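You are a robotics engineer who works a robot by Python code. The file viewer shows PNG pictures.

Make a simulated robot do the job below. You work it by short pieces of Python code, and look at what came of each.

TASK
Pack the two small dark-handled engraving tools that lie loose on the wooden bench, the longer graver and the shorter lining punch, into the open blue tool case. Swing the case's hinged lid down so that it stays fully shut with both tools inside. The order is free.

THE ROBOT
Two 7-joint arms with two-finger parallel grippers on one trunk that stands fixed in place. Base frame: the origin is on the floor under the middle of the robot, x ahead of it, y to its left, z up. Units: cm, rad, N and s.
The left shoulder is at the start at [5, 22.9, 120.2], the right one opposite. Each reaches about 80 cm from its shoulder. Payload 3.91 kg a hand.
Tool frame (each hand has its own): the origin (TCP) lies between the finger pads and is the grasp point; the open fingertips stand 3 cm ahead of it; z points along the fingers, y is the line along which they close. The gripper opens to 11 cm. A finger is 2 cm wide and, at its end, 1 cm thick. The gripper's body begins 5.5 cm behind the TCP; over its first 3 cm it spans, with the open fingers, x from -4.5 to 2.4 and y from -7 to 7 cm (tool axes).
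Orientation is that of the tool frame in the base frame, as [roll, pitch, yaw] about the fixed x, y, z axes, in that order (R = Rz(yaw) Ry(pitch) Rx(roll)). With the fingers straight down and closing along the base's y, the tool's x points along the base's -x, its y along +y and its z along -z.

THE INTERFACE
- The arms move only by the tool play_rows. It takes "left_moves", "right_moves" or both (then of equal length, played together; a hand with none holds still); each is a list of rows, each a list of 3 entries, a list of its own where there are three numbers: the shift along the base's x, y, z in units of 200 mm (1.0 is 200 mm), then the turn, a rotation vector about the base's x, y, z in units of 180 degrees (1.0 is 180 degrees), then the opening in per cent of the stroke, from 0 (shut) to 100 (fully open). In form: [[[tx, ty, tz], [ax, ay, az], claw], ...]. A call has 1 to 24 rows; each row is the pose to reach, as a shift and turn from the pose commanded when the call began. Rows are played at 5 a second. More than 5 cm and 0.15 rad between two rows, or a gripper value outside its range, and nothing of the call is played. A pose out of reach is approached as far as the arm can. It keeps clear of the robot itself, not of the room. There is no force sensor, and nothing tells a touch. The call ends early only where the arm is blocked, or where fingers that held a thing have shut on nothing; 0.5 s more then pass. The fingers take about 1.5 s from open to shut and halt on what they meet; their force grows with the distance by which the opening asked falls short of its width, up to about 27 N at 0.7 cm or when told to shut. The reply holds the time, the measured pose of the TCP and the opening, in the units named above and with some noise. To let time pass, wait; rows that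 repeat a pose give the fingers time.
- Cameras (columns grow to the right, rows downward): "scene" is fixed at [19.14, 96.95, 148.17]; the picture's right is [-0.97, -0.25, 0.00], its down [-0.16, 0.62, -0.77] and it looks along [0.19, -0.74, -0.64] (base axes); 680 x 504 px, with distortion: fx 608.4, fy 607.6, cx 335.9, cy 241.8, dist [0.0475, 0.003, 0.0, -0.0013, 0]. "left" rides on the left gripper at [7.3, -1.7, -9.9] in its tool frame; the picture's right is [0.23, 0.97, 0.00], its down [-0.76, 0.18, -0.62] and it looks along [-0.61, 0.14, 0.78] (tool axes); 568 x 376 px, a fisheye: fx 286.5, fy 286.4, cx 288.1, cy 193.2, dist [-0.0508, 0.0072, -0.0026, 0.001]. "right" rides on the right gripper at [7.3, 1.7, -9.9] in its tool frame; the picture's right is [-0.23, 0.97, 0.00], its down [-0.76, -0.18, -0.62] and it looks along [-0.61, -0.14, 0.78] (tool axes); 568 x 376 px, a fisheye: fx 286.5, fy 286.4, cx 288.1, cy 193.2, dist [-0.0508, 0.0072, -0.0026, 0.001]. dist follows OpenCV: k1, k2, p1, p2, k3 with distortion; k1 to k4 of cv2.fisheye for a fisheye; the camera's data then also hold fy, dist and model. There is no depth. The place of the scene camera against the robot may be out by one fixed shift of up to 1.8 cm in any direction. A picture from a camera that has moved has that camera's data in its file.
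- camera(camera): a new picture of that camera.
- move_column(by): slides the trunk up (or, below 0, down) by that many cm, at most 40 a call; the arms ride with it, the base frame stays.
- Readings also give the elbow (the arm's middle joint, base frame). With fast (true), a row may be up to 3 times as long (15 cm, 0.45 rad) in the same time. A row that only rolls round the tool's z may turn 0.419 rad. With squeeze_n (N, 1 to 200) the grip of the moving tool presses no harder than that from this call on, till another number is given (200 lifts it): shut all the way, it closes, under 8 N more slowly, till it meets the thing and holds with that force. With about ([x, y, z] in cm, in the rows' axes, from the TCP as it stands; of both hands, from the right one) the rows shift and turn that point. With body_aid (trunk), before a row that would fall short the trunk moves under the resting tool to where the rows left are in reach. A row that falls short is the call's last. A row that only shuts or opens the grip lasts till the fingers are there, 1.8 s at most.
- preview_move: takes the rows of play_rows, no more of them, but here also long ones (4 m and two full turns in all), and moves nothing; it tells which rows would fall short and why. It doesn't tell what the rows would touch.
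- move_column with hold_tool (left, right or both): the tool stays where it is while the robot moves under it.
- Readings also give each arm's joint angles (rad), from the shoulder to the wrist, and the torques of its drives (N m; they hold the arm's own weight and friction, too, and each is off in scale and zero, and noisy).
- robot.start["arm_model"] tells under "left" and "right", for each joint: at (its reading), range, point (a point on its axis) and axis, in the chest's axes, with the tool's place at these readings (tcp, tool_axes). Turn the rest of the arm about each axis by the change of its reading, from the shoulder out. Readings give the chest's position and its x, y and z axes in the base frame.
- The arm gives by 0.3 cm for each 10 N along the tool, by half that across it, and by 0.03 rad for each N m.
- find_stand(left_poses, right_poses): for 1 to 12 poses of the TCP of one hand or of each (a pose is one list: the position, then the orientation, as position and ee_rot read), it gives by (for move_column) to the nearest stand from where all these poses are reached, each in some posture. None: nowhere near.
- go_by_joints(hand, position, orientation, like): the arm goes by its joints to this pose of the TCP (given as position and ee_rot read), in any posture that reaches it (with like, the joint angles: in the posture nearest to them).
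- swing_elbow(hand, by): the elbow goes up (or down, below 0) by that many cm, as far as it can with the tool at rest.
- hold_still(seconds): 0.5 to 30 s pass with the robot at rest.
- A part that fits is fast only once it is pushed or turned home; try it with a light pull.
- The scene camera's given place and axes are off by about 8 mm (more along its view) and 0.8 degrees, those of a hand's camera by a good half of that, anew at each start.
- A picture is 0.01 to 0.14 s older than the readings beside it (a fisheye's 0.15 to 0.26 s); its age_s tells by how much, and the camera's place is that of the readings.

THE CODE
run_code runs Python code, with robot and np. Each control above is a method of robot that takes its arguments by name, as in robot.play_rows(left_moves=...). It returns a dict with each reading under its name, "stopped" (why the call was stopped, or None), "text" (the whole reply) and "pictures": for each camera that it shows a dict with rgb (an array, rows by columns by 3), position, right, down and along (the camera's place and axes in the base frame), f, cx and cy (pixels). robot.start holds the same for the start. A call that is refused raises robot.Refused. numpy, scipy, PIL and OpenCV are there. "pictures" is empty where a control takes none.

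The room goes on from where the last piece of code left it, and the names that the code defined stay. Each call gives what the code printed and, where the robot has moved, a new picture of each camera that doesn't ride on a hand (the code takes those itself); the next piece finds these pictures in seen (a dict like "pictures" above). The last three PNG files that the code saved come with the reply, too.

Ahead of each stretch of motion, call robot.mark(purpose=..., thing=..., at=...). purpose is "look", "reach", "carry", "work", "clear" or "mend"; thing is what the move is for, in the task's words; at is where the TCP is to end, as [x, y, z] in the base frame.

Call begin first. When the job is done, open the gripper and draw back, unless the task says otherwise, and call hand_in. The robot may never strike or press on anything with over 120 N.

Request:
begin()

```text
The code runs in /workdir/runs/start0.
clock: 0.0
left_position: [22.73, 34.96, 118.97]
left_ee_rot: [-3.141, 0.0, -3.142]
left_grip_width: 11.0
left_joint angles: [0.77, 1.808, -0.093, 2.328, -0.941, 1.92, -2.375]
left_joint torques: [2.63, 6.75, 4.27, -2.81, -0.1, -0.09, 0.09]
left_elbow: [1.44, 53.35, 126.68]
right_position: [44.24, 3.48, 110.86]
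right_ee_rot: [3.141, 0.0, -3.141]
right_grip_width: 10.98
right_joint angles: [1.702, 0.124, -1.424, 1.45, -1.459, 1.745, -1.796]
right_joint torques: [13.69, 0.11, 5.33, -0.73, 0.07, 0.03, 0.01]
right_elbow: [35.8, -24.65, 124.6]
trunk travel left (down, up): [-42.2, 8.1]
chest position: [-0.06, 0.07, 120.09]
chest axes: [[1.0, 0.0, 0.0], [0.0, 1.0, 0.0], [0.0, 0.0, 1.0]]
at 0 s; pictures: scene
```

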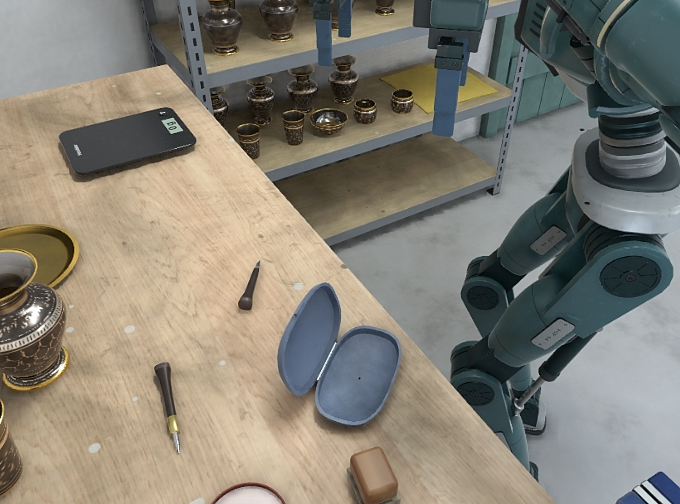

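```python
from PIL import Image
import cv2, json
print(robot.start.keys())
print({k:v for k,v in robot.start.items() if k not in('pictures','text')})
P={}
for c in ['scene','left','right']:
    r=robot.camera(camera=c)
    p=r['pictures'][c]; P[c]=p
    print(c,{k:v for k,v in p.items() if k!='rgb'})
    im=Image.fromarray(p['rgb']); im=im.resize((im.width*2,im.height*2),Image.LANCZOS); im.save(c+'.png')
```

```text
dict_keys(['stopped', 'text', 'clock', 'left_position', 'left_ee_rot', 'left_grip_width', 'left_joint angles', 'left_joint torques', 'left_elbow', 'right_position', 'right_ee_rot', 'right_grip_width', 'right_joint angles', 'right_joint torques', 'right_elbow', 'trunk travel left (down, up)', 'chest position', 'chest axes', 'pictures', 'arm_model'])
{'stopped': None, 'clock': 0.0, 'left_position': [22.73, 34.96, 118.97], 'left_ee_rot': [-3.141, 0.0, -3.142], 'left_grip_width': 11.0, 'left_joint angles': [0.77, 1.808, -0.093, 2.328, -0.941, 1.92, -2.375], 'left_joint torques': [2.63, 6.75, 4.27, -2.81, -0.1, -0.09, 0.09], 'left_elbow': [1.44, 53.35, 126.68], 'right_position': [44.24, 3.48, 110.86], 'right_ee_rot': [3.141, 0.0, -3.141], 'right_grip_width': 10.98, 'right_joint angles': [1.702, 0.124, -1.424, 1.45, -1.459, 1.745, -1.796], 'right_joint torques': [13.69, 0.11, 5.33, -0.73, 0.07, 0.03, 0.01], 'right_elbow': [35.8, -24.65, 124.6], 'trunk travel left (down, up)': [-42.2, 8.1], 'chest position': [-0.06, 0.07, 120.09], 'chest axes': [[1.0, 0.0, 0.0], [0.0, 1.0, 0.0], [0.0, 0.0, 1.0]], 'arm_model': {'left': {'at': [0.76934, 1.80746, -0.09163, 2.32792, -0.94021, 1.91916, -2.37504], 'range': [[-1.15192, 2.96706], [-0.40143, 2.56563], [-2.56563, 2.56563], [0.03491, 2.51327], [-2.86234, 2.86234], [-2.00713, 2.00713], [-3.00197, 3.00197]], 'point': [[5.0, 16.46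, 0.0], [5.0, 22.9, 0.0], [3.48, 31.94, 1.57], [1.5, 53.08, 6.48], [8.83, 48.26, 10.86], [22.64, 34.96, 17.83], [22.64, 34.96, 12.33]], 'axis': [[0.0, -1.0, 0.0], [0.7183, 0.0, 0.6957], [0.1631, -0.9721, -0.1684], [0.6077, 0.2335, -0.7591], [-0.6769, 0.652, -0.3414], [0.6937, 0.7203, 0.0001], [-0.0001, 0.0, 1.0]], 'slides': [False, False, False, False, False, False, False], 'tcp': [22.64, 34.96, -1.17], 'tool_axes': [[-1.0, 0.0001, -0.0001], [0.0001, 1.0, 0.0], [0.0001, 0.0, -1.0]]}, 'right': {'at': [1.70117, 0.12374, -1.42489, 1.44967, -1.45997, 1.74568, -1.79664], 'range': [[-1.15192, 2.96706], [-0.40143, 2.56563], [-2.56563, 2.56563], [0.03491, 2.51327], [-2.86234, 2.86234], [-2.00713, 2.00713], [-3.00197, 3.00197]], 'point': [[5.0, -16.46, 0.0], [5.0, -22.9, 0.0], [14.15, -24.05, 1.2], [35.71, -24.76, 4.32], [39.75, -16.03, 6.21], [44.24, 3.55, 9.77], [44.24, 3.55, 4.27]], 'axis': [[0.0, -1.0, 0.0], [0.1301, 0.0, -0.9915], [0.9839, -0.1235, 0.1291], [-0.1465, -0.1442, 0.9786], [0.2203, 0.9597, 0.1744], [-0.9747, 0.2237, 0.0002], [-0.0001, 0.0004, -1.0]], 'slides': [False, False, False, False, False, False, False], 'tcp': [44.24, 3.55, -9.23], 'tool_axes': [[-1.0, -0.0003, 0.0001], [-0.0003, 1.0, 0.0004], [-0.0001, 0.0004, -1.0]]}}}
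scene {'position': array([ 19.14,  96.95, 148.17]), 'right': array([-0.9677, -0.2521,  0.    ]), 'down': array([-0.1612,  0.6186, -0.769 ]), 'along': array([ 0.1939, -0.7442, -0.6392]), 'f': 608.4, 'cx': 335.9, 'cy': 241.8, 'fy': 607.6, 'dist': array([ 0.0475,  0.003 ,  0.    , -0.0013,  0.    ]), 'model': 'radial', 'age_s': 0.095}
left {'position': array([ 15.31,  33.33, 129.04]), 'right': array([-2.286e-01,  9.736e-01,  2.000e-04]), 'down': array([0.7614, 0.1786, 0.6233]), 'along': array([ 0.6068,  0.1426, -0.782 ]), 'f': 286.5, 'cx': 288.1, 'cy': 193.2, 'fy': 286.4, 'dist': array([-0.0508,  0.0072, -0.0026,  0.001 ]), 'model': 'fisheye', 'age_s': 0.198}
right {'position': array([ 37.01,   5.39, 120.81]), 'right': array([ 2.269e-01,  9.739e-01, -6.000e-04]), 'down': array([ 0.7614, -0.177 ,  0.6237]), 'along': array([ 0.6073, -0.142 , -0.7817]), 'f': 286.5, 'cx': 288.1, 'cy': 193.2, 'fy': 286.4, 'dist': array([-0.0508,  0.0072, -0.0026,  0.001 ]), 'model': 'fisheye', 'age_s': 0.183}
at 0 s; pictures: scene.png, left.png, right.png
```

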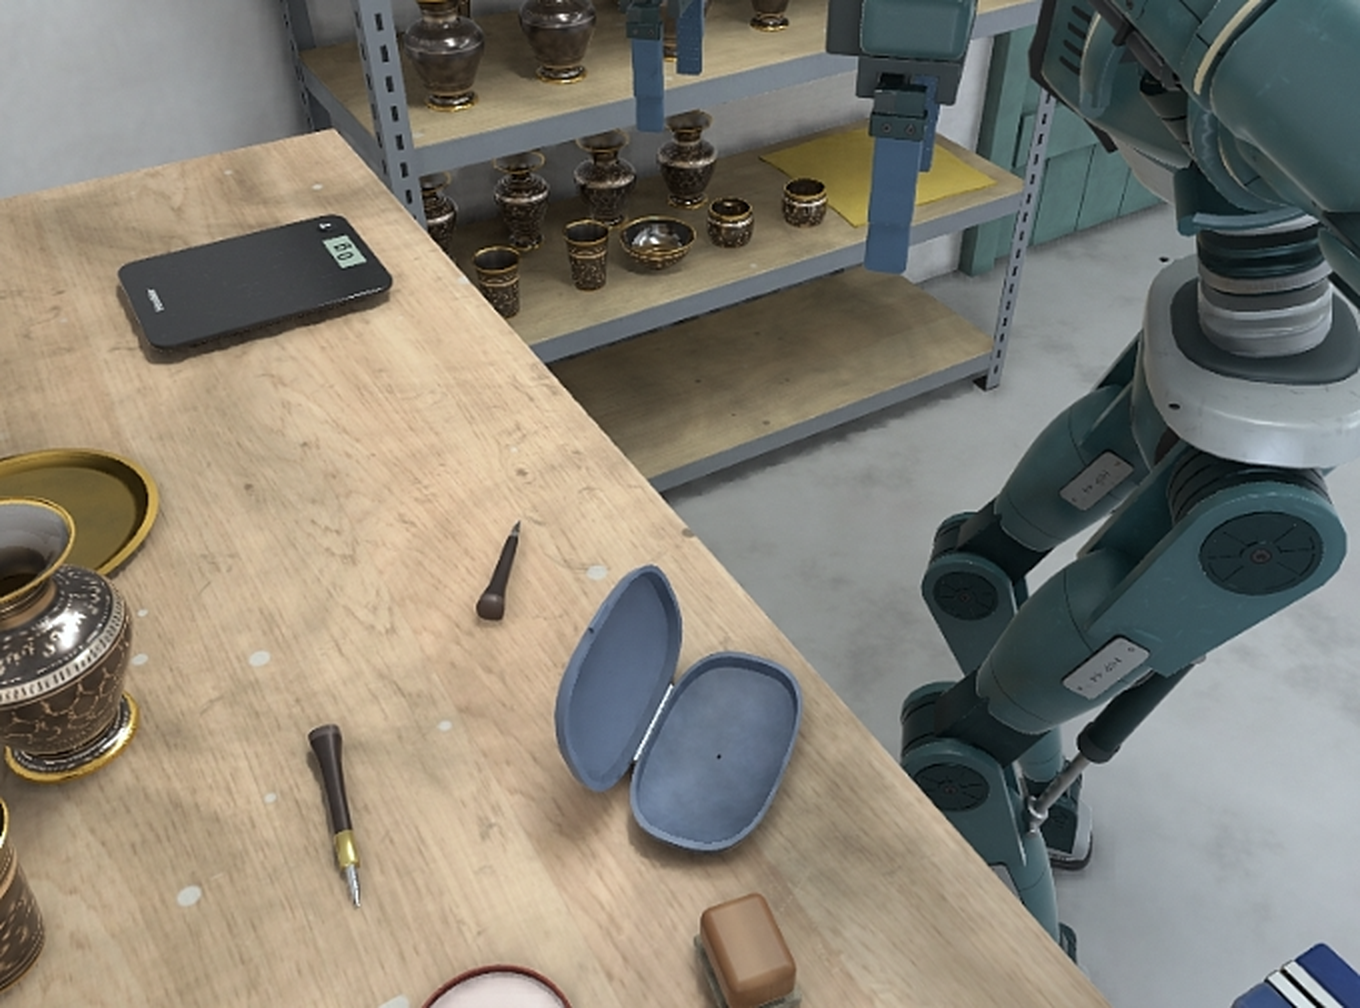

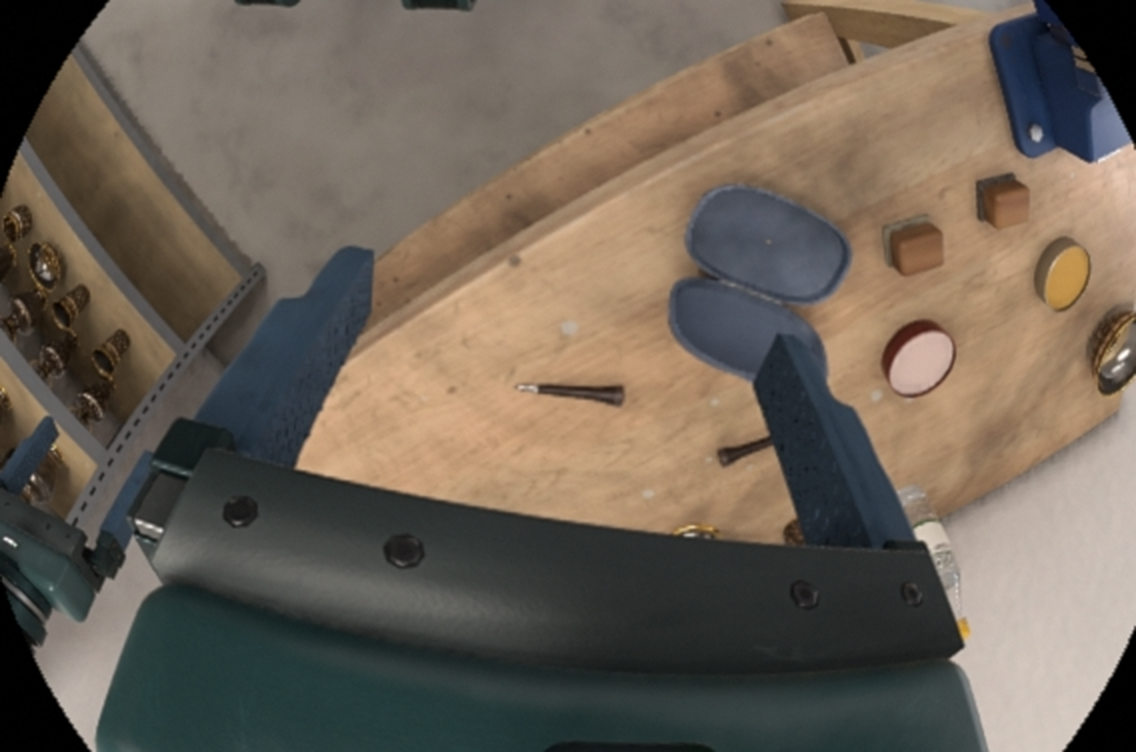

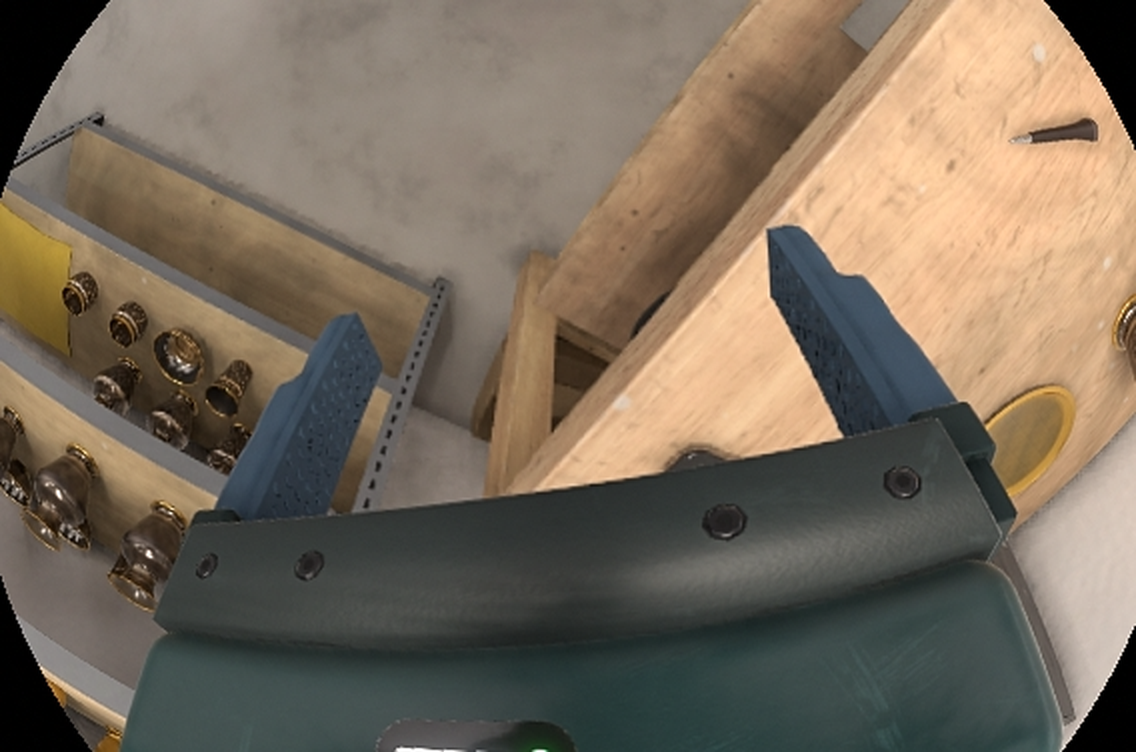

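```python
from PIL import ImageDraw
from scipy.spatial.transform import Rotation as Rot
from scipy.optimize import least_squares
np.set_printoptions(precision=2,suppress=True)
def Kof(p): return np.array([[p['f'],0,p['cx']],[0,p['fy'],p['cy']],[0,0,1.]])
def Rof(p): return np.array([p['right'],p['down'],p['along']],float).T
def ray(p,uv):
    uv=np.array(uv,float).reshape(-1,1,2)
    if p['model']=='fisheye': n=cv2.fisheye.undistortPoints(uv,Kof(p),np.array(p['dist'],float))
    else: n=cv2.undistortPoints(uv,Kof(p),np.array(p['dist'],float))
    n=n.reshape(-1,2); d=np.c_[n,np.ones(len(n))]@Rof(p).T
    d/=np.linalg.norm(d,axis=1)[:,None]
    return d if len(d)>1 else d[0]
def proj(p,X):
    X=np.array(X,float).reshape(-1,3); c=(X-p['position'])@Rof(p)
    if p['model']=='fisheye': u,_=cv2.fisheye.projectPoints(c.reshape(-1,1,3),np.zeros(3),np.zeros(3),Kof(p),np.array(p['dist'],float))
    else: u,_=cv2.projectPoints(c.reshape(-1,1,3),np.zeros(3),np.zeros(3),Kof(p),np.array(p['dist'],float))
    u=u.reshape(-1,2); return u if len(u)>1 else u[0]
def onz(p,uv,z):
    d=np.atleast_2d(ray(p,uv)); t=(z-p['position'][2])/d[:,2]; X=p['position']+d*t[:,None]
    return X if len(X)>1 else X[0]
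def tri(obs):
    A=np.zeros((3,3));b=np.zeros(3)
    for p,uv in obs:
        d=ray(p,uv);M=np.eye(3)-np.outer(d,d);A+=M;b+=M@p['position']
    X=np.linalg.solve(A,b)
    return X,[round(float(np.linalg.norm(np.cross(X-p['position'],ray(p,uv)))),2) for p,uv in obs]
def crop(p,box,s,name,pts=None,lines=None,step=10):
    x0,y0,x1,y1=box
    im=Image.fromarray(p['rgb']).crop(box).resize(((x1-x0)*s,(y1-y0)*s),Image.BICUBIC)
    d=ImageDraw.Draw(im)
    T=lambda u,v:((u-x0+.5)*s,(v-y0+.5)*s)
    for u in range((x0//step+1)*step,x1,step):
        X=T(u,0)[0]; d.line([(X,0),(X,8)],fill=(255,255,0)); d.text((X-8,9),str(u),fill=(255,255,0))
    for v in range((y0//step+1)*step,y1,step):
        Y=T(0,v)[1]; d.line([(0,Y),(8,Y)],fill=(255,255,0)); d.text((10,Y-5),str(v),fill=(255,255,0))
    if pts is not None:
        for u,v in np.atleast_2d(pts):
            X,Y=T(u,v); d.ellipse([X-2,Y-2,X+2,Y+2],fill=(255,0,0))
    if lines is not None:
        for i,L in enumerate(lines):
            d.line([T(*q) for q in L],fill=[(0,255,0),(255,0,255),(0,255,255),(255,128,0)][i%4])
    im.save(name)
def avgpic(c,n=6):
    ps=[robot.camera(camera=c)['pictures'][c] for _ in range(n)]
    p=dict(ps[-1]); p['rgb']=np.mean([q['rgb'].astype(float) for q in ps],0).round().astype(np.uint8)
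    for k in ['position','right','down','along']: p[k]=np.mean([q[k] for q in ps],0)
    return p
S0=avgpic('scene');L0=avgpic('left');R0=avgpic('right')
crop(S0,(220,240,420,440),5,'a.png')
crop(L0,(240,80,440,250),6,'b.png')
crop(S0,(80,310,260,480),5,'c.png')
```

```text
at 0 s; pictures: a.png, b.png, c.png
```

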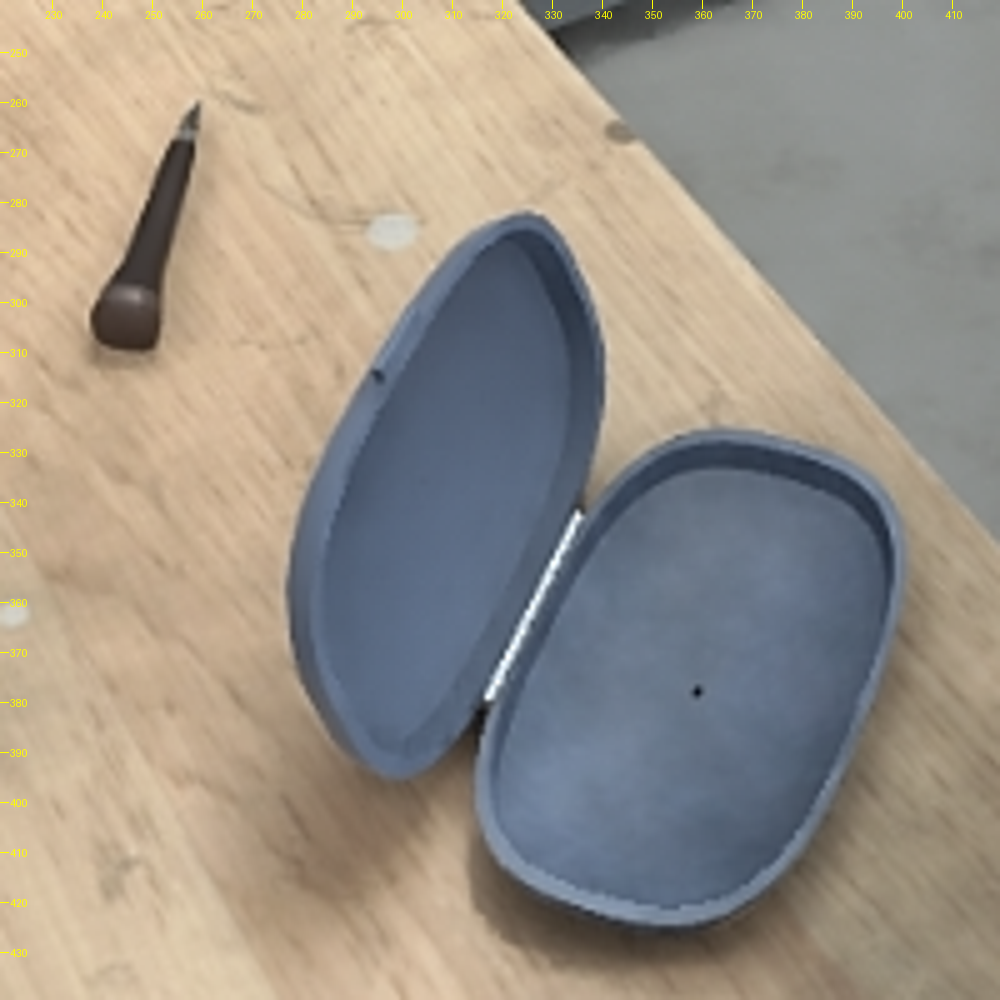

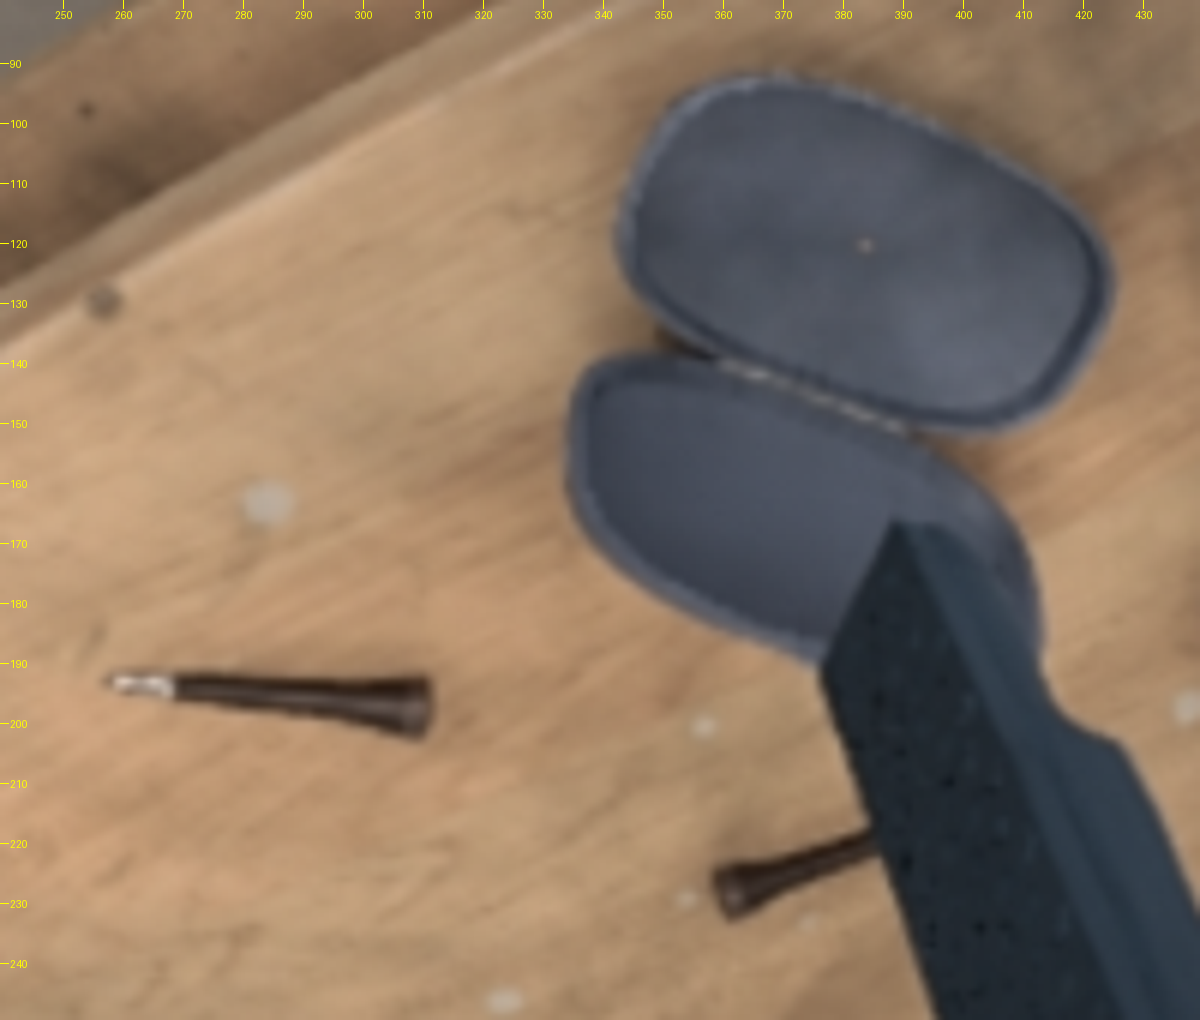

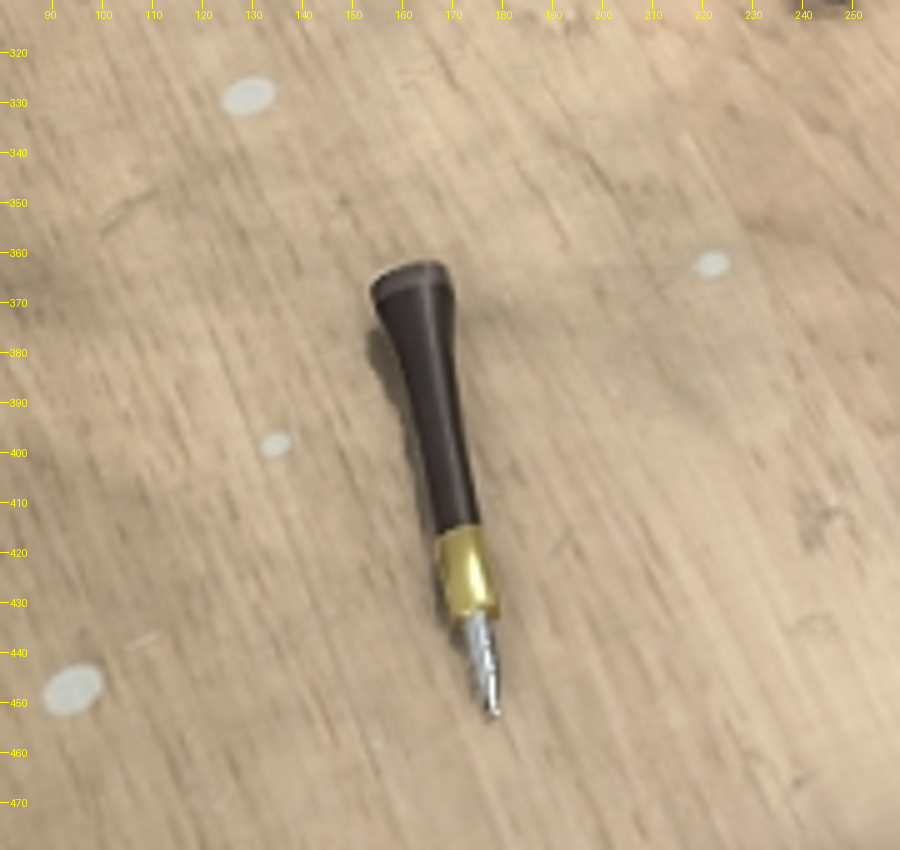

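```python
crop(R0,(420,0,568,160),6,'a.png')
c={'spotA':[(S0,(298,285.7)),(L0,(284.3,163.3)),(R0,(519,26.3))],
'knot':[(S0,(343.6,266)),(L0,(256.8,130)),(R0,(474.5,37))][:2],
'spotB':[(S0,(221.8,362.5)),(L0,(356.7,200.6))],
'spotC':[(S0,(129.3,328.8)),(L0,(323.5,246.3)),(R0,(553.5,131))],
'spotD':[(S0,(134.6,398.4)),(L0,(374.3,233.2))],
'hole':[(S0,(359,377.8)),(L0,(383.7,120.3))],
'ptip':[(S0,(259.3,259.7)),(L0,(257,193)),(R0,(504,70.3))],
'h1':[(S0,(335.5,341.8)),(L0,(359,140))],
'h2':[(S0,(317,379.5)),(L0,(391,151))],
}
for k,o in c.items():
    print(k,*tri(o[:2]))
    if len(o)>2: print('   all',*tri(o),' LR',*tri(o[1:]),' SR',*tri([o[0],o[2]]))
```

```text
spotA [40.02 38.6  89.07] [0.25, 0.25]
   all [40.45 38.18 88.23] [0.45, 0.57, 0.41]  LR [40.9  38.59 87.58] [0.32, 0.32]  SR [40.37 37.75 88.05] [0.23, 0.23]
knot [34.87 33.1  89.18] [0.3, 0.3]
spotB [45.12 53.64 88.72] [0.22, 0.22]
spotC [58.82 51.46 88.76] [0.2, 0.2]
   all [59.29 51.21 88.11] [0.28, 0.54, 0.39]  LR [59.97 51.82 87.52] [0.34, 0.34]  SR [59.29 50.87 87.84] [0.07, 0.07]
spotD [52.78 61.01 88.71] [0.18, 0.18]
hole [28.29 51.94 89.02] [0.32, 0.32]
ptip [46.93 35.21 89.5 ] [0.22, 0.22]
   all [47.51 34.62 88.51] [0.43, 0.7, 0.49]  LR [48.14 35.06 87.72] [0.43, 0.43]  SR [47.42 34.1  88.3 ] [0.14, 0.14]
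h1 [32.05 48.58 90.68] [0.29, 0.29]
h2 [32.62 54.6  90.56] [0.2, 0.2]
at 0 s; pictures: a.png
```

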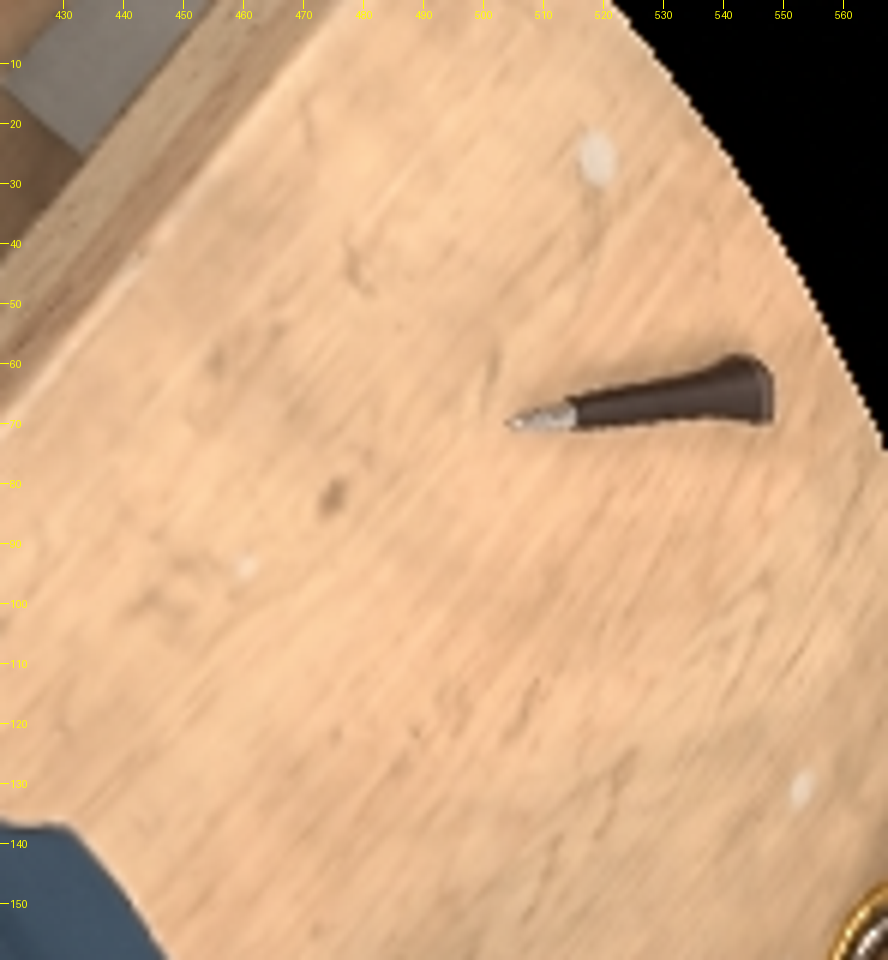

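```python
def Rtool(e): return Rot.from_euler('xyz',e).as_matrix()
st=robot.start
def fingerlines(pos,e,w):
    R=Rtool(e);out=[]
    for s in (-1,1):
        y0=s*w/2;y1=s*(w/2+1)
        L=[[-1,y0,-3],[-1,y0,3],[1,y0,3],[1,y1,3],[-1,y1,3],[-1,y0,3],[1,y0,3],[1,y0,-3]]
        out.append(np.array(L)@R.T+pos)
    return out
FL=fingerlines(st['left_position'],st['left_ee_rot'],11);FR=fingerlines(st['right_position'],st['right_ee_rot'],11)
crop(S0,(300,0,500,150),6,'a.png',lines=[proj(S0,l) for l in FL+FR])
crop(L0,(80,100,480,290),3,'b.png',lines=[proj(L0,l) for l in FL],step=20)
crop(R0,(90,100,490,290),3,'c.png',lines=[proj(R0,l) for l in FR],step=20)
```

```text
at 0 s; pictures: a.png, b.png, c.png
```

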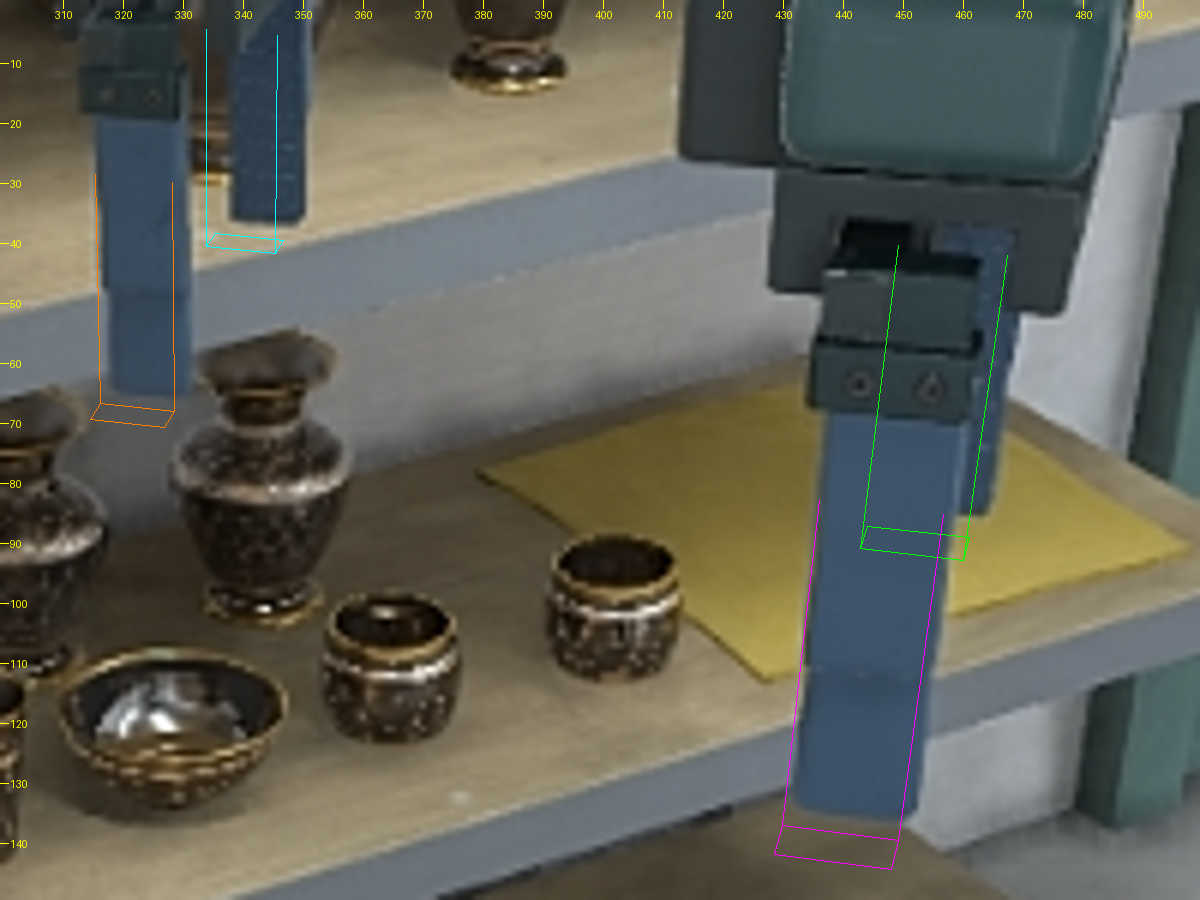

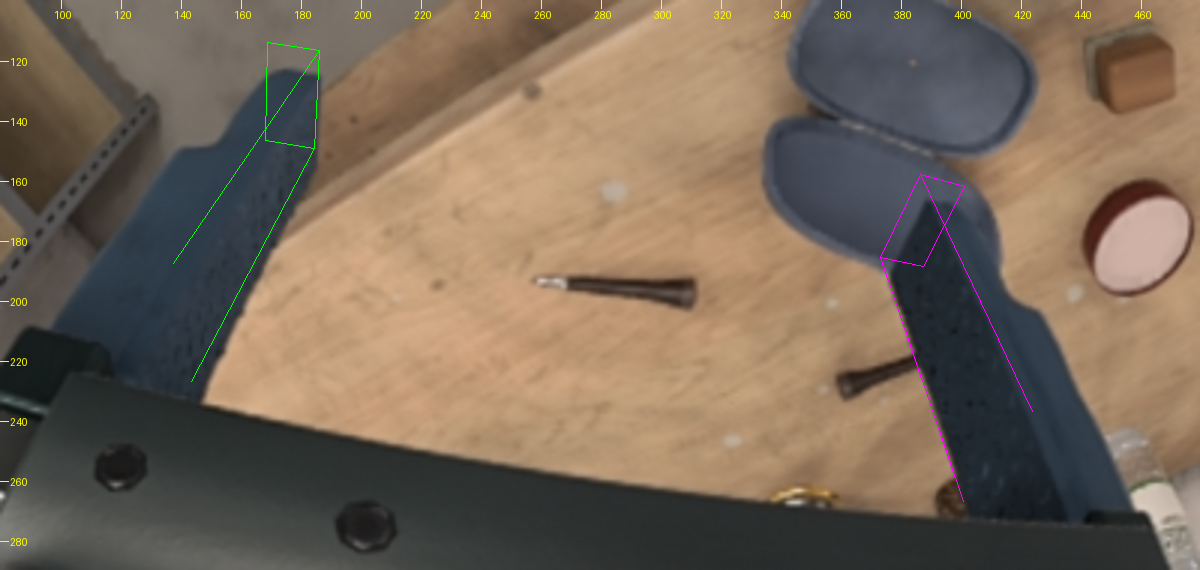

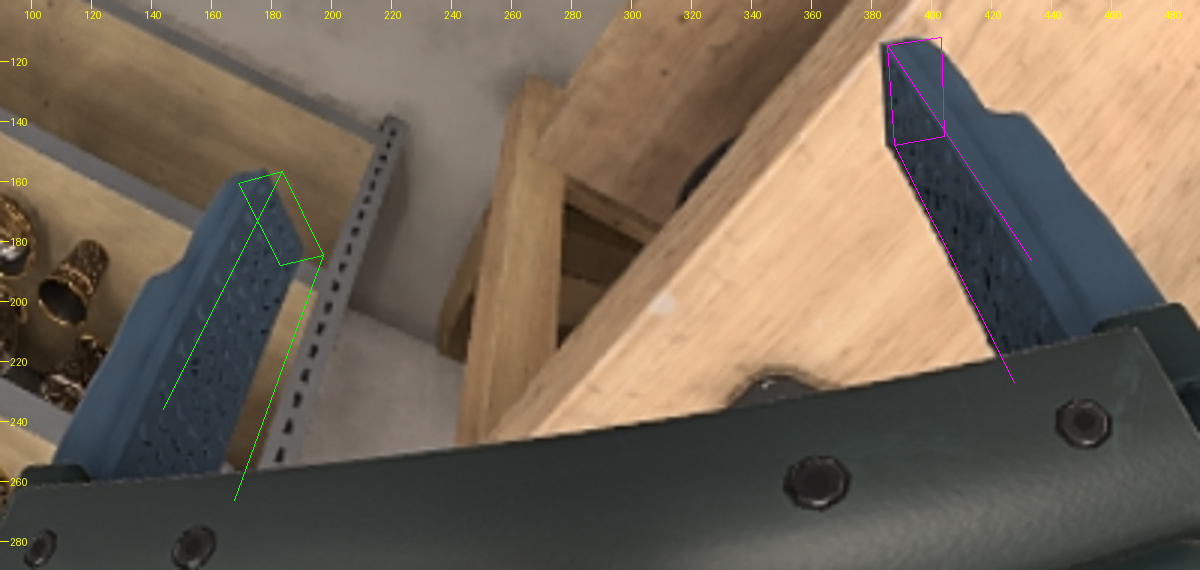

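```python
def ortho(p,z,xr,yr,s,name=None,lines=None,step=5):
    # picture: up=+x, left=+y
    xs=np.arange(xr[1],xr[0],-1/s);ys=np.arange(yr[1],yr[0],-1/s)
    Y,X=np.meshgrid(ys,xs);W=np.c_[X.ravel(),Y.ravel(),np.full(X.size,z)]
    uv=proj(p,W).astype(np.float32).reshape(*X.shape,2)
    o=cv2.remap(p['rgb'],uv[...,0],uv[...,1],cv2.INTER_CUBIC)
    if name:
        im=Image.fromarray(o);d=ImageDraw.Draw(im)
        T=lambda x,y:((yr[1]-y)*s,(xr[1]-x)*s)
        for x in range(int(xr[0]//step+1)*step,int(xr[1]),step):
            d.text((2,T(x,0)[1]-5),'x%d'%x,fill=(255,255,0))
            for y in range(int(yr[0]//step+1)*step,int(yr[1]),step):
                a,b=T(x,y);d.line([a-2,b,a+2,b],fill=(255,0,0));d.line([a,b-2,a,b+2],fill=(255,0,0))
        for y in range(int(yr[0]//step+1)*step,int(yr[1]),step): d.text((T(0,y)[0]-8,2),'y%d'%y,fill=(255,255,0))
        if lines is not None:
            for i,L in enumerate(lines): d.line([T(q[0],q[1]) for q in L],fill=[(0,255,0),(255,0,255),(0,255,255),(255,128,0)][i%4])
        im.save(name)
    return o
ortho(S0,88.5,(10,80),(15,85),12,'a.png');ortho(L0,88.5,(10,80),(15,85),12,'b.png')
ims=[]
for p,b in [(L0,(155,110,205,165)),(L0,(365,155,415,210)),(R0,(155,145,205,200)),(R0,(370,105,420,160))]:
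    crop(p,b,7,'t.jpg');ims.append(np.array(Image.open('t.jpg')))
Image.fromarray((255*(np.hstack(ims)/255.)**.7).astype(np.uint8)).save('c.png')
```

```text
at 0 s; pictures: a.png, b.png, c.png
```

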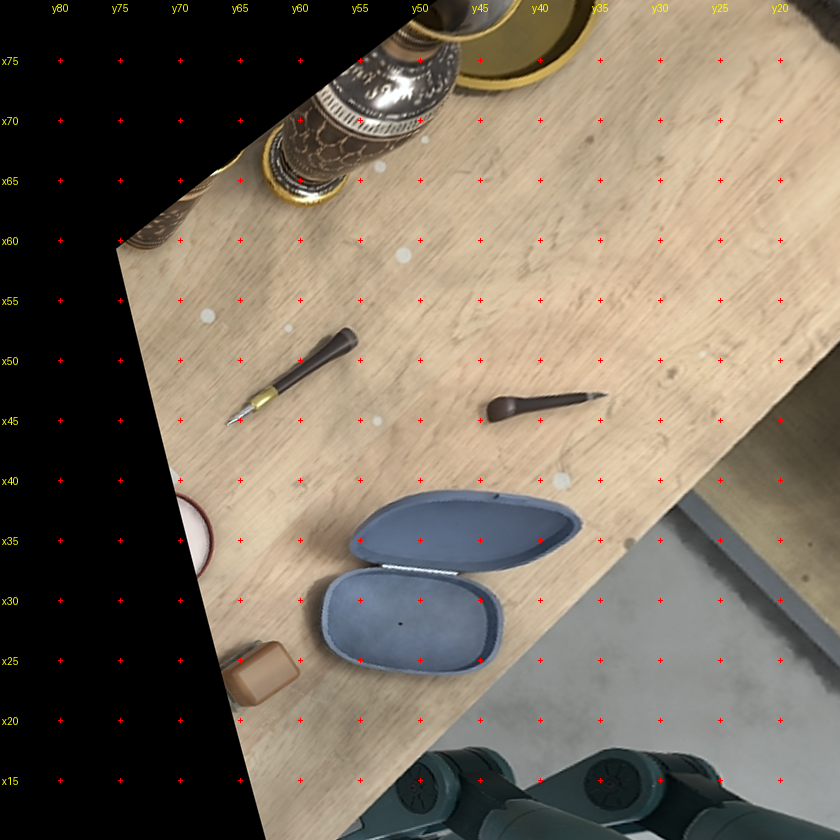

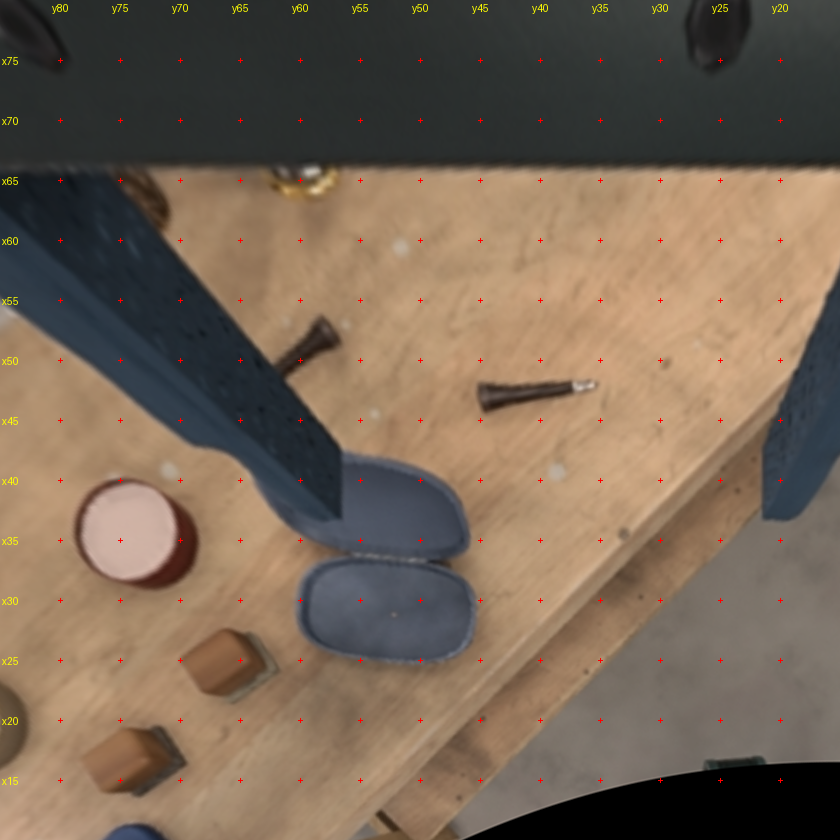

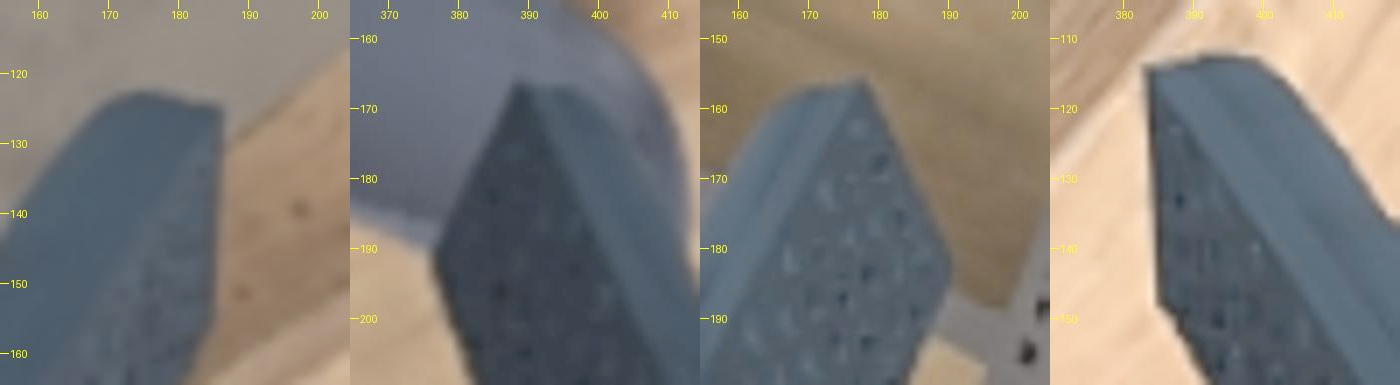

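```python
S0['cam']='scene';L0['cam']='left';R0['cam']='right'
CAL={'scene':np.zeros(6),'left':np.zeros(6),'right':np.zeros(6)}
def fix(p,cal=None):
    d=(cal or CAL)[p['cam']];R=Rof(p);U,_,Vt=np.linalg.svd(R);R=U@Vt
    q=dict(p);q['position']=p['position']+R@d[:3];R2=R@Rot.from_rotvec(d[3:]).as_matrix()
    q['right'],q['down'],q['along']=R2.T;return q
lp=np.array([22.64,34.96,118.97]);rp=np.array([44.24,3.52,110.86]);RD=np.diag([-1.,1,-1])
print((L0['position']-lp)@RD,(R0['position']-rp)@RD)
# finger observations: (pic, tcp, R, sx, sy, width, uv)
FO=[(L0,lp,RD,1,-1,11,(186.3,124.5)),(L0,lp,RD,-1,-1,11,(185,155)),(L0,lp,RD,1,1,11,(388.3,165.7)),(L0,lp,RD,-1,1,11,(376,191.5)),
(R0,rp,RD,1,-1,11,(177.8,155.3)),(R0,rp,RD,-1,-1,11,(190.7,183)),(R0,rp,RD,1,1,11,(382.7,114)),(R0,rp,RD,-1,1,11,(384.8,147.8)),
(S0,rp,RD,1,-1,11,(350.3,36.8)),(S0,rp,RD,-1,-1,11,(337.8,36)),(S0,lp,RD,1,-1,11,(464.3,85.7))]
# outer tip centres in the scene: (tcp,R,local,uv)
FO2=[(S0,lp,RD,(0,6.1,-.1),(441.5,135.3)),(S0,rp,RD,(0,6.1,-.1),(324.3,65))]
BP={k:c[k] for k in ['spotA','knot','spotB','spotC','spotD']}
FP={k:c[k] for k in ['hole','ptip','h1','h2']}
def bundle():
    global CAL,ZB,PTS,FT
    kb=list(BP);kf=list(FP)
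    x0=np.r_[CAL['scene'],CAL['left'],CAL['right'],88.3,3,1,np.concatenate([tri([(fix(p),u) for p,u in BP[k]])[0][:2] for k in kb]),np.concatenate([tri([(fix(p),u) for p,u in FP[k]])[0] for k in kf])]
    def un(x):
        cal={'scene':x[:6],'left':x[6:12],'right':x[12:18]};pts={}
        for i,k in enumerate(kb): pts[k]=np.r_[x[21+2*i:23+2*i],x[18]]
        o=21+2*len(kb)
        for i,k in enumerate(kf): pts[k]=x[o+3*i:o+3*i+3]
        return cal,pts
    def res(x):
        cal,pts=un(x);cache={}
        def F(p):
            if id(p) not in cache: cache[id(p)]=fix(p,cal)
            return cache[id(p)]
        r=[x[:3]/np.array([.9,.9,1.1]),x[3:6]/.009,x[6:9]/.3,x[9:12]/.005,x[12:15]/.3,x[15:18]/.005,[(x[19]-3)/.15,(x[20]-1)/.05]]
        for p,t,R,sx,sy,w,uv in FO: r.append((proj(F(p),t+R@np.array([sx*x[20],sy*w/2,x[19]]))-uv)/1.0)
        for p,t,R,l,uv in FO2: r.append((proj(F(p),t+R@(np.array(l)+[0,0,x[19]]))-uv)/1.0)
        for D in (BP,FP):
            for k in D:
                for p,uv in D[k]: r.append((proj(F(p),pts[k])-uv)/(.6 if D is BP else .9))
        return np.concatenate(r)
    s=least_squares(res,x0,loss='soft_l1',f_scale=2,x_scale='jac');CAL,PTS=un(s.x);ZB=s.x[18];FT=s.x[19]
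    C=np.linalg.inv(s.jac.T@s.jac)
    print('zb',ZB,'+-',C[18,18]**.5,'tip',s.x[19:21],'rms',np.sqrt(np.mean(s.fun**2)),'max',abs(s.fun).max())
    for k in CAL: print(k,CAL[k][:3],np.degrees(CAL[k][3:]))
    for k in kf: print(k,PTS[k])
    return s
s=bundle()
```

```text
[  7.33  -1.63 -10.07] [ 7.23  1.87 -9.95]
zb 87.82750089642211 +- 0.25386586832538016 tip [2.92 0.97] rms 0.5189541262214061 max 1.5713459147761204
scene [0.68 0.21 0.32] [-0.2  -0.81  0.19]
left [-0.03 -0.4  -0.02] [ 0.12 -0.17  0.02]
right [0.19 0.06 0.17] [-0.    0.41 -0.18]
hole [28.43 51.97 88.15]
ptip [47.67 34.81 88.1 ]
h1 [32.26 48.58 89.76]
h2 [32.8  54.64 89.73]
at 0 s; pictures: none, as the robot has not moved
```

```python
S=fix(S0);L=fix(L0);Rr=fix(R0)
def px(pts,box,s): return np.array(pts,float)/s-.5+np.array(box[:2])
rimS=px([(720,429),(800,444),(870,477),(905,545),(893,640),(860,745),(810,850),(750,908),(670,925),(580,908),(510,868),(478,790),(640,460)],(220,240),5)
rimL=px([(775,73),(860,90),(960,132),(1060,195),(1115,280),(1085,370),(1000,433),(650,315),(615,235),(640,150),(690,95)],(240,80),6)
lidS=px([(525,212),(570,250),(604,350),(595,450),(400,778),(460,745),(345,735),(315,630),(325,510),(365,395),(420,305),(470,245)],(220,240),5)
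lidL=px([(590,362),(566,440),(580,520),(640,585),(720,628),(800,657),(640,354),(1040,610),(1005,515)],(240,80),6)
def caseframe(x):
    cx,cy,yaw=x[:3];u=np.array([np.cos(yaw),np.sin(yaw),0]);v=np.array([-np.sin(yaw),np.cos(yaw),0]);return np.array([cx,cy,x[6]]),u,v
def res(x):
    C,u,v=caseframe(x);b,a,n=x[3:6];r=[]
    f=lambda U,V:((abs(U/b)**n+abs(V/a)**n)**(1/n)-1)*np.hypot(U,V)
    for p,q in((S,rimS),(L,rimL)):
        X=onz(p,q,x[6])-C;r.append(f(X@u,X@v))
    H=C+u*x[8];th=x[7];w=-u*np.cos(th)+np.array([0,0,1])*np.sin(th);N=np.cross(w,v)
    for p,q in((S,lidS),(L,lidL)):
        d=ray(p,q);X=p['position']+d*(((H-p['position'])@N)/(d@N))[:,None]-H;r.append(.5*f(X@w-x[8],X@v))
    return np.concatenate(r)
sc=least_squares(res,[28.4,52,-.09,4.2,7,3,89.75,2,4.3]);print(sc.x,np.degrees(sc.x[[2,7]]),sc.fun.std())
print('punch head',*tri([(S,(244.5,303.5)),(L,(310,197.5)),(Rr,(546,64.5))]))
print('graver head',*tri([(S,(162,368)),(L,(361,228.5))]))
print('graver tip',onz(S,(178.5,452.8),ZB+.4),'ferrule',onz(S,[(171.3,416),(174.3,432)],ZB+.6),'head',onz(S,(162,368),ZB+1))
print('vase foot',onz(S,[(35,388),(69,352),(3,378)],ZB+.3))
```

```text
[28.42 51.99 -0.1   4.3   7.31  2.75 89.45  1.95  4.24] [ -5.5  111.53] 0.08394685704799616
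punch head [46.03 44.44 88.88] [0.03, 0.06, 0.04]
graver head [51.65 56.98 88.76] [0.07, 0.07]
graver tip [44.89 66.45 88.23] ferrule [[47.67 62.59 88.43]
 [46.4  64.37 88.43]] head [51.69 56.98 88.83]
vase foot [[65.15 62.79 88.13]
 [64.52 57.05 88.13]
 [69.75 62.43 88.13]]
at 0 s; pictures: none, as the robot has not moved
```

```python
def Rg(yawdeg,tilt=0,pitch=0):
    # yaw: direction of tool -x ; tilt about that direction (+: hand leans to the right of it)
    return Rot.from_euler('z',yawdeg,degrees=True).as_matrix()@Rot.from_euler('x',tilt,degrees=True).as_matrix()@Rot.from_euler('y',pitch,degrees=True).as_matrix()@RD
def pose(p,R): return [float(a) for a in p]+[float(a) for a in Rot.from_matrix(R).as_euler('xyz')]
print(Rg(84.5,-15))
poses=[pose([46.65,40.8,91],Rg(99.7)),pose([49,60.7,91],Rg(125.5)),pose([49,60.7,104],Rg(125.5)),pose([29.5,52,91.6],Rg(84.5,-15)),pose([27.4,51,91.4],Rg(84.5,-3)),pose([29,52,105],Rg(84.5,-10))]
print(robot.find_stand(left_poses=poses)['text'])
CP=np.array([22.66,34.96,118.95]);CR=RD.copy();CW=11.
def row(p,R,w): return [[float(a) for a in (np.array(p)-CP)/20],[float(a) for a in Rot.from_matrix(R@CR.T).as_rotvec()/np.pi],float(np.clip(w/11*100,0,100))]
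seq=[([46.65,40.8,99],Rg(99.7)),([46.65,40.8,91],Rg(99.7)),([44,40.8,103],Rg(99.7)),([29,52,103],Rg(84.5,-15)),([29.5,52,91.6],Rg(84.5,-15)),([29,52,104],Rg(84.5,-15)),([49,60.7,104],Rg(125.5)),([49,60.7,91],Rg(125.5)),([49,60.7,104],Rg(125.5)),([27.4,51,104],Rg(84.5)),([27.4,51,91.4],Rg(84.5))]
print(robot.preview_move(left_moves=[row(p,R,4) for p,R in seq])['text'])
# rail corners in tool frame
for uv in [(104,225),(464,274)]:
    print((onz(L,uv,lp[2]+5.5)-lp)@RD)
```

```text
[[-0.1  -0.96  0.26]
 [-1.    0.09 -0.02]
 [ 0.   -0.26 -0.97]]
by: None
left hand would fall short: row 8, 9 (row 8: joint 1 at its end (1 is at the shoulder); short by 5.7 cm and 0.0 rad; another posture of the arm reaches the last pose; with body_aid the robot looks for a place from which the rows are in reach)
[ 2.15 -5.41 -5.5 ]
[ 2.32  5.37 -5.5 ]
at 0 s; pictures: scene
```

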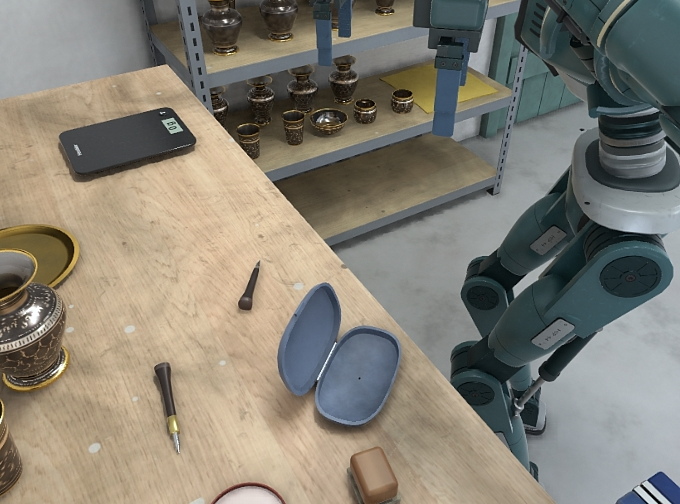

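```python
for q in poses: print(np.array(q),robot.find_stand(left_poses=[q])['text'])
AM=robot.start['arm_model']['left'];AT=np.array(AM['at']);AP=np.array(AM['point']);AX=np.array(AM['axis']);AX/=np.linalg.norm(AX,axis=1)[:,None];RG=np.array(AM['range'])
def fk(q,chest=(0,0,120.1)):
    R=np.eye(3);t=np.array(chest,float);pts=[]
    for i in range(7):
        pts.append(R@AP[i]+t)
        Ri=Rot.from_rotvec(AX[i]*(q[i]-AT[i])).as_matrix();t=t+R@(AP[i]-Ri@AP[i]);R=R@Ri
    return R@np.array(AM['tcp'])+t,R@np.array(AM['tool_axes']).T,np.array(pts)
print(np.linalg.norm(AP[3]-AP[1]),np.linalg.norm(AP[5]-AP[3]))
for q4 in (0.035,.2,.4,.6,.8,1.0):
    q=AT.copy();q[3]=q4;pp=fk(q)[2];print(q4,np.linalg.norm(pp[5]-pp[1]))
def ik(p,R,q0,chest=(0,0,120.1)):
    def r(q):
        a,b,_=fk(q,chest);return np.r_[a-p,20*Rot.from_matrix(b@R.T).as_rotvec(),.05*(q-q0)]
    s=least_squares(r,np.clip(q0,RG[:,0]+.01,RG[:,1]-.01),bounds=(RG[:,0],RG[:,1]));return s.x,np.linalg.norm(s.fun[:6])
q=AT.copy()
for p,R in seq:
    q,e=ik(np.array(p),R,q);print(p,q,round(e,2),fk(q)[2][3])
```

```text
[46.65 40.8  91.    3.14  0.   -1.4 ] by: 0.0
[49.   60.7  91.    3.14  0.   -0.95] by: -10.0
[ 49.    60.7  104.     3.14   0.    -0.95] by: None
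[29.5  52.   91.6  -2.88  0.   -1.67] by: 0.0
[27.4  51.   91.4  -3.09  0.   -1.67] by: 0.0
[ 29.    52.   105.    -2.97   0.    -1.67] by: 0.0
31.065620869379064 30.06753232308897
0.035 61.06263018910199
0.2 61.09687790306836
0.4 60.58153991091377
0.6 59.461058953517444
0.8 57.74664023880728
1.0 55.455430078356024
[46.65, 40.8, 99] [ 0.85  1.03 -0.62  1.6  -1.93  1.86 -1.05] 0.0 [ 18.79  48.88 110.09]
[46.65, 40.8, 91] [ 0.71  1.01 -0.67  1.55 -1.99  1.67 -1.08] 0.0 [ 17.66  48.43 107.73]
[44, 40.8, 103] [ 0.86  1.11 -0.57  1.71 -1.83  1.94 -1.  ] 0.0 [ 17.34  50.15 111.72]
[29, 52, 103] [-0.31  0.91  0.92  2.04 -1.96  2.01 -1.74] 0.0 [  0.79  48.37 102.82]
[29.5, 52, 91.6] [-0.41  0.74  0.76  1.98 -2.16  1.72 -1.87] 0.0 [-2.44 44.76 99.31]
[29, 52, 104] [-0.32  0.94  0.94  2.04 -1.92  2.01 -1.71] 0.0 [  0.76  48.96 103.73]
[49, 60.7, 104] [-1.15  2.13  0.78  0.77 -1.1   1.44 -1.31] 0.0 [ 21.72  48.42 125.98]
[49, 60.7, 91] [-1.15  2.33  0.    0.96 -0.38  0.88 -1.49] 2.23 [ 25.27  45.43 126.93]
[49, 60.7, 104] [-1.    2.38 -0.03  0.77 -0.38  1.26 -1.52] 0.0 [ 24.88  44.39 130.5 ]
[27.4, 51, 104] [-0.06  2.51 -0.74  2.01 -0.63  0.73 -2.03] 0.0 [  7.94  42.29 144.2 ]
[27.4, 51, 91.4] [-0.46  2.33 -0.64  1.96 -0.73  0.39 -1.94] 0.0 [ 15.55  46.28 137.63]
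at 0 s; pictures: scene
```

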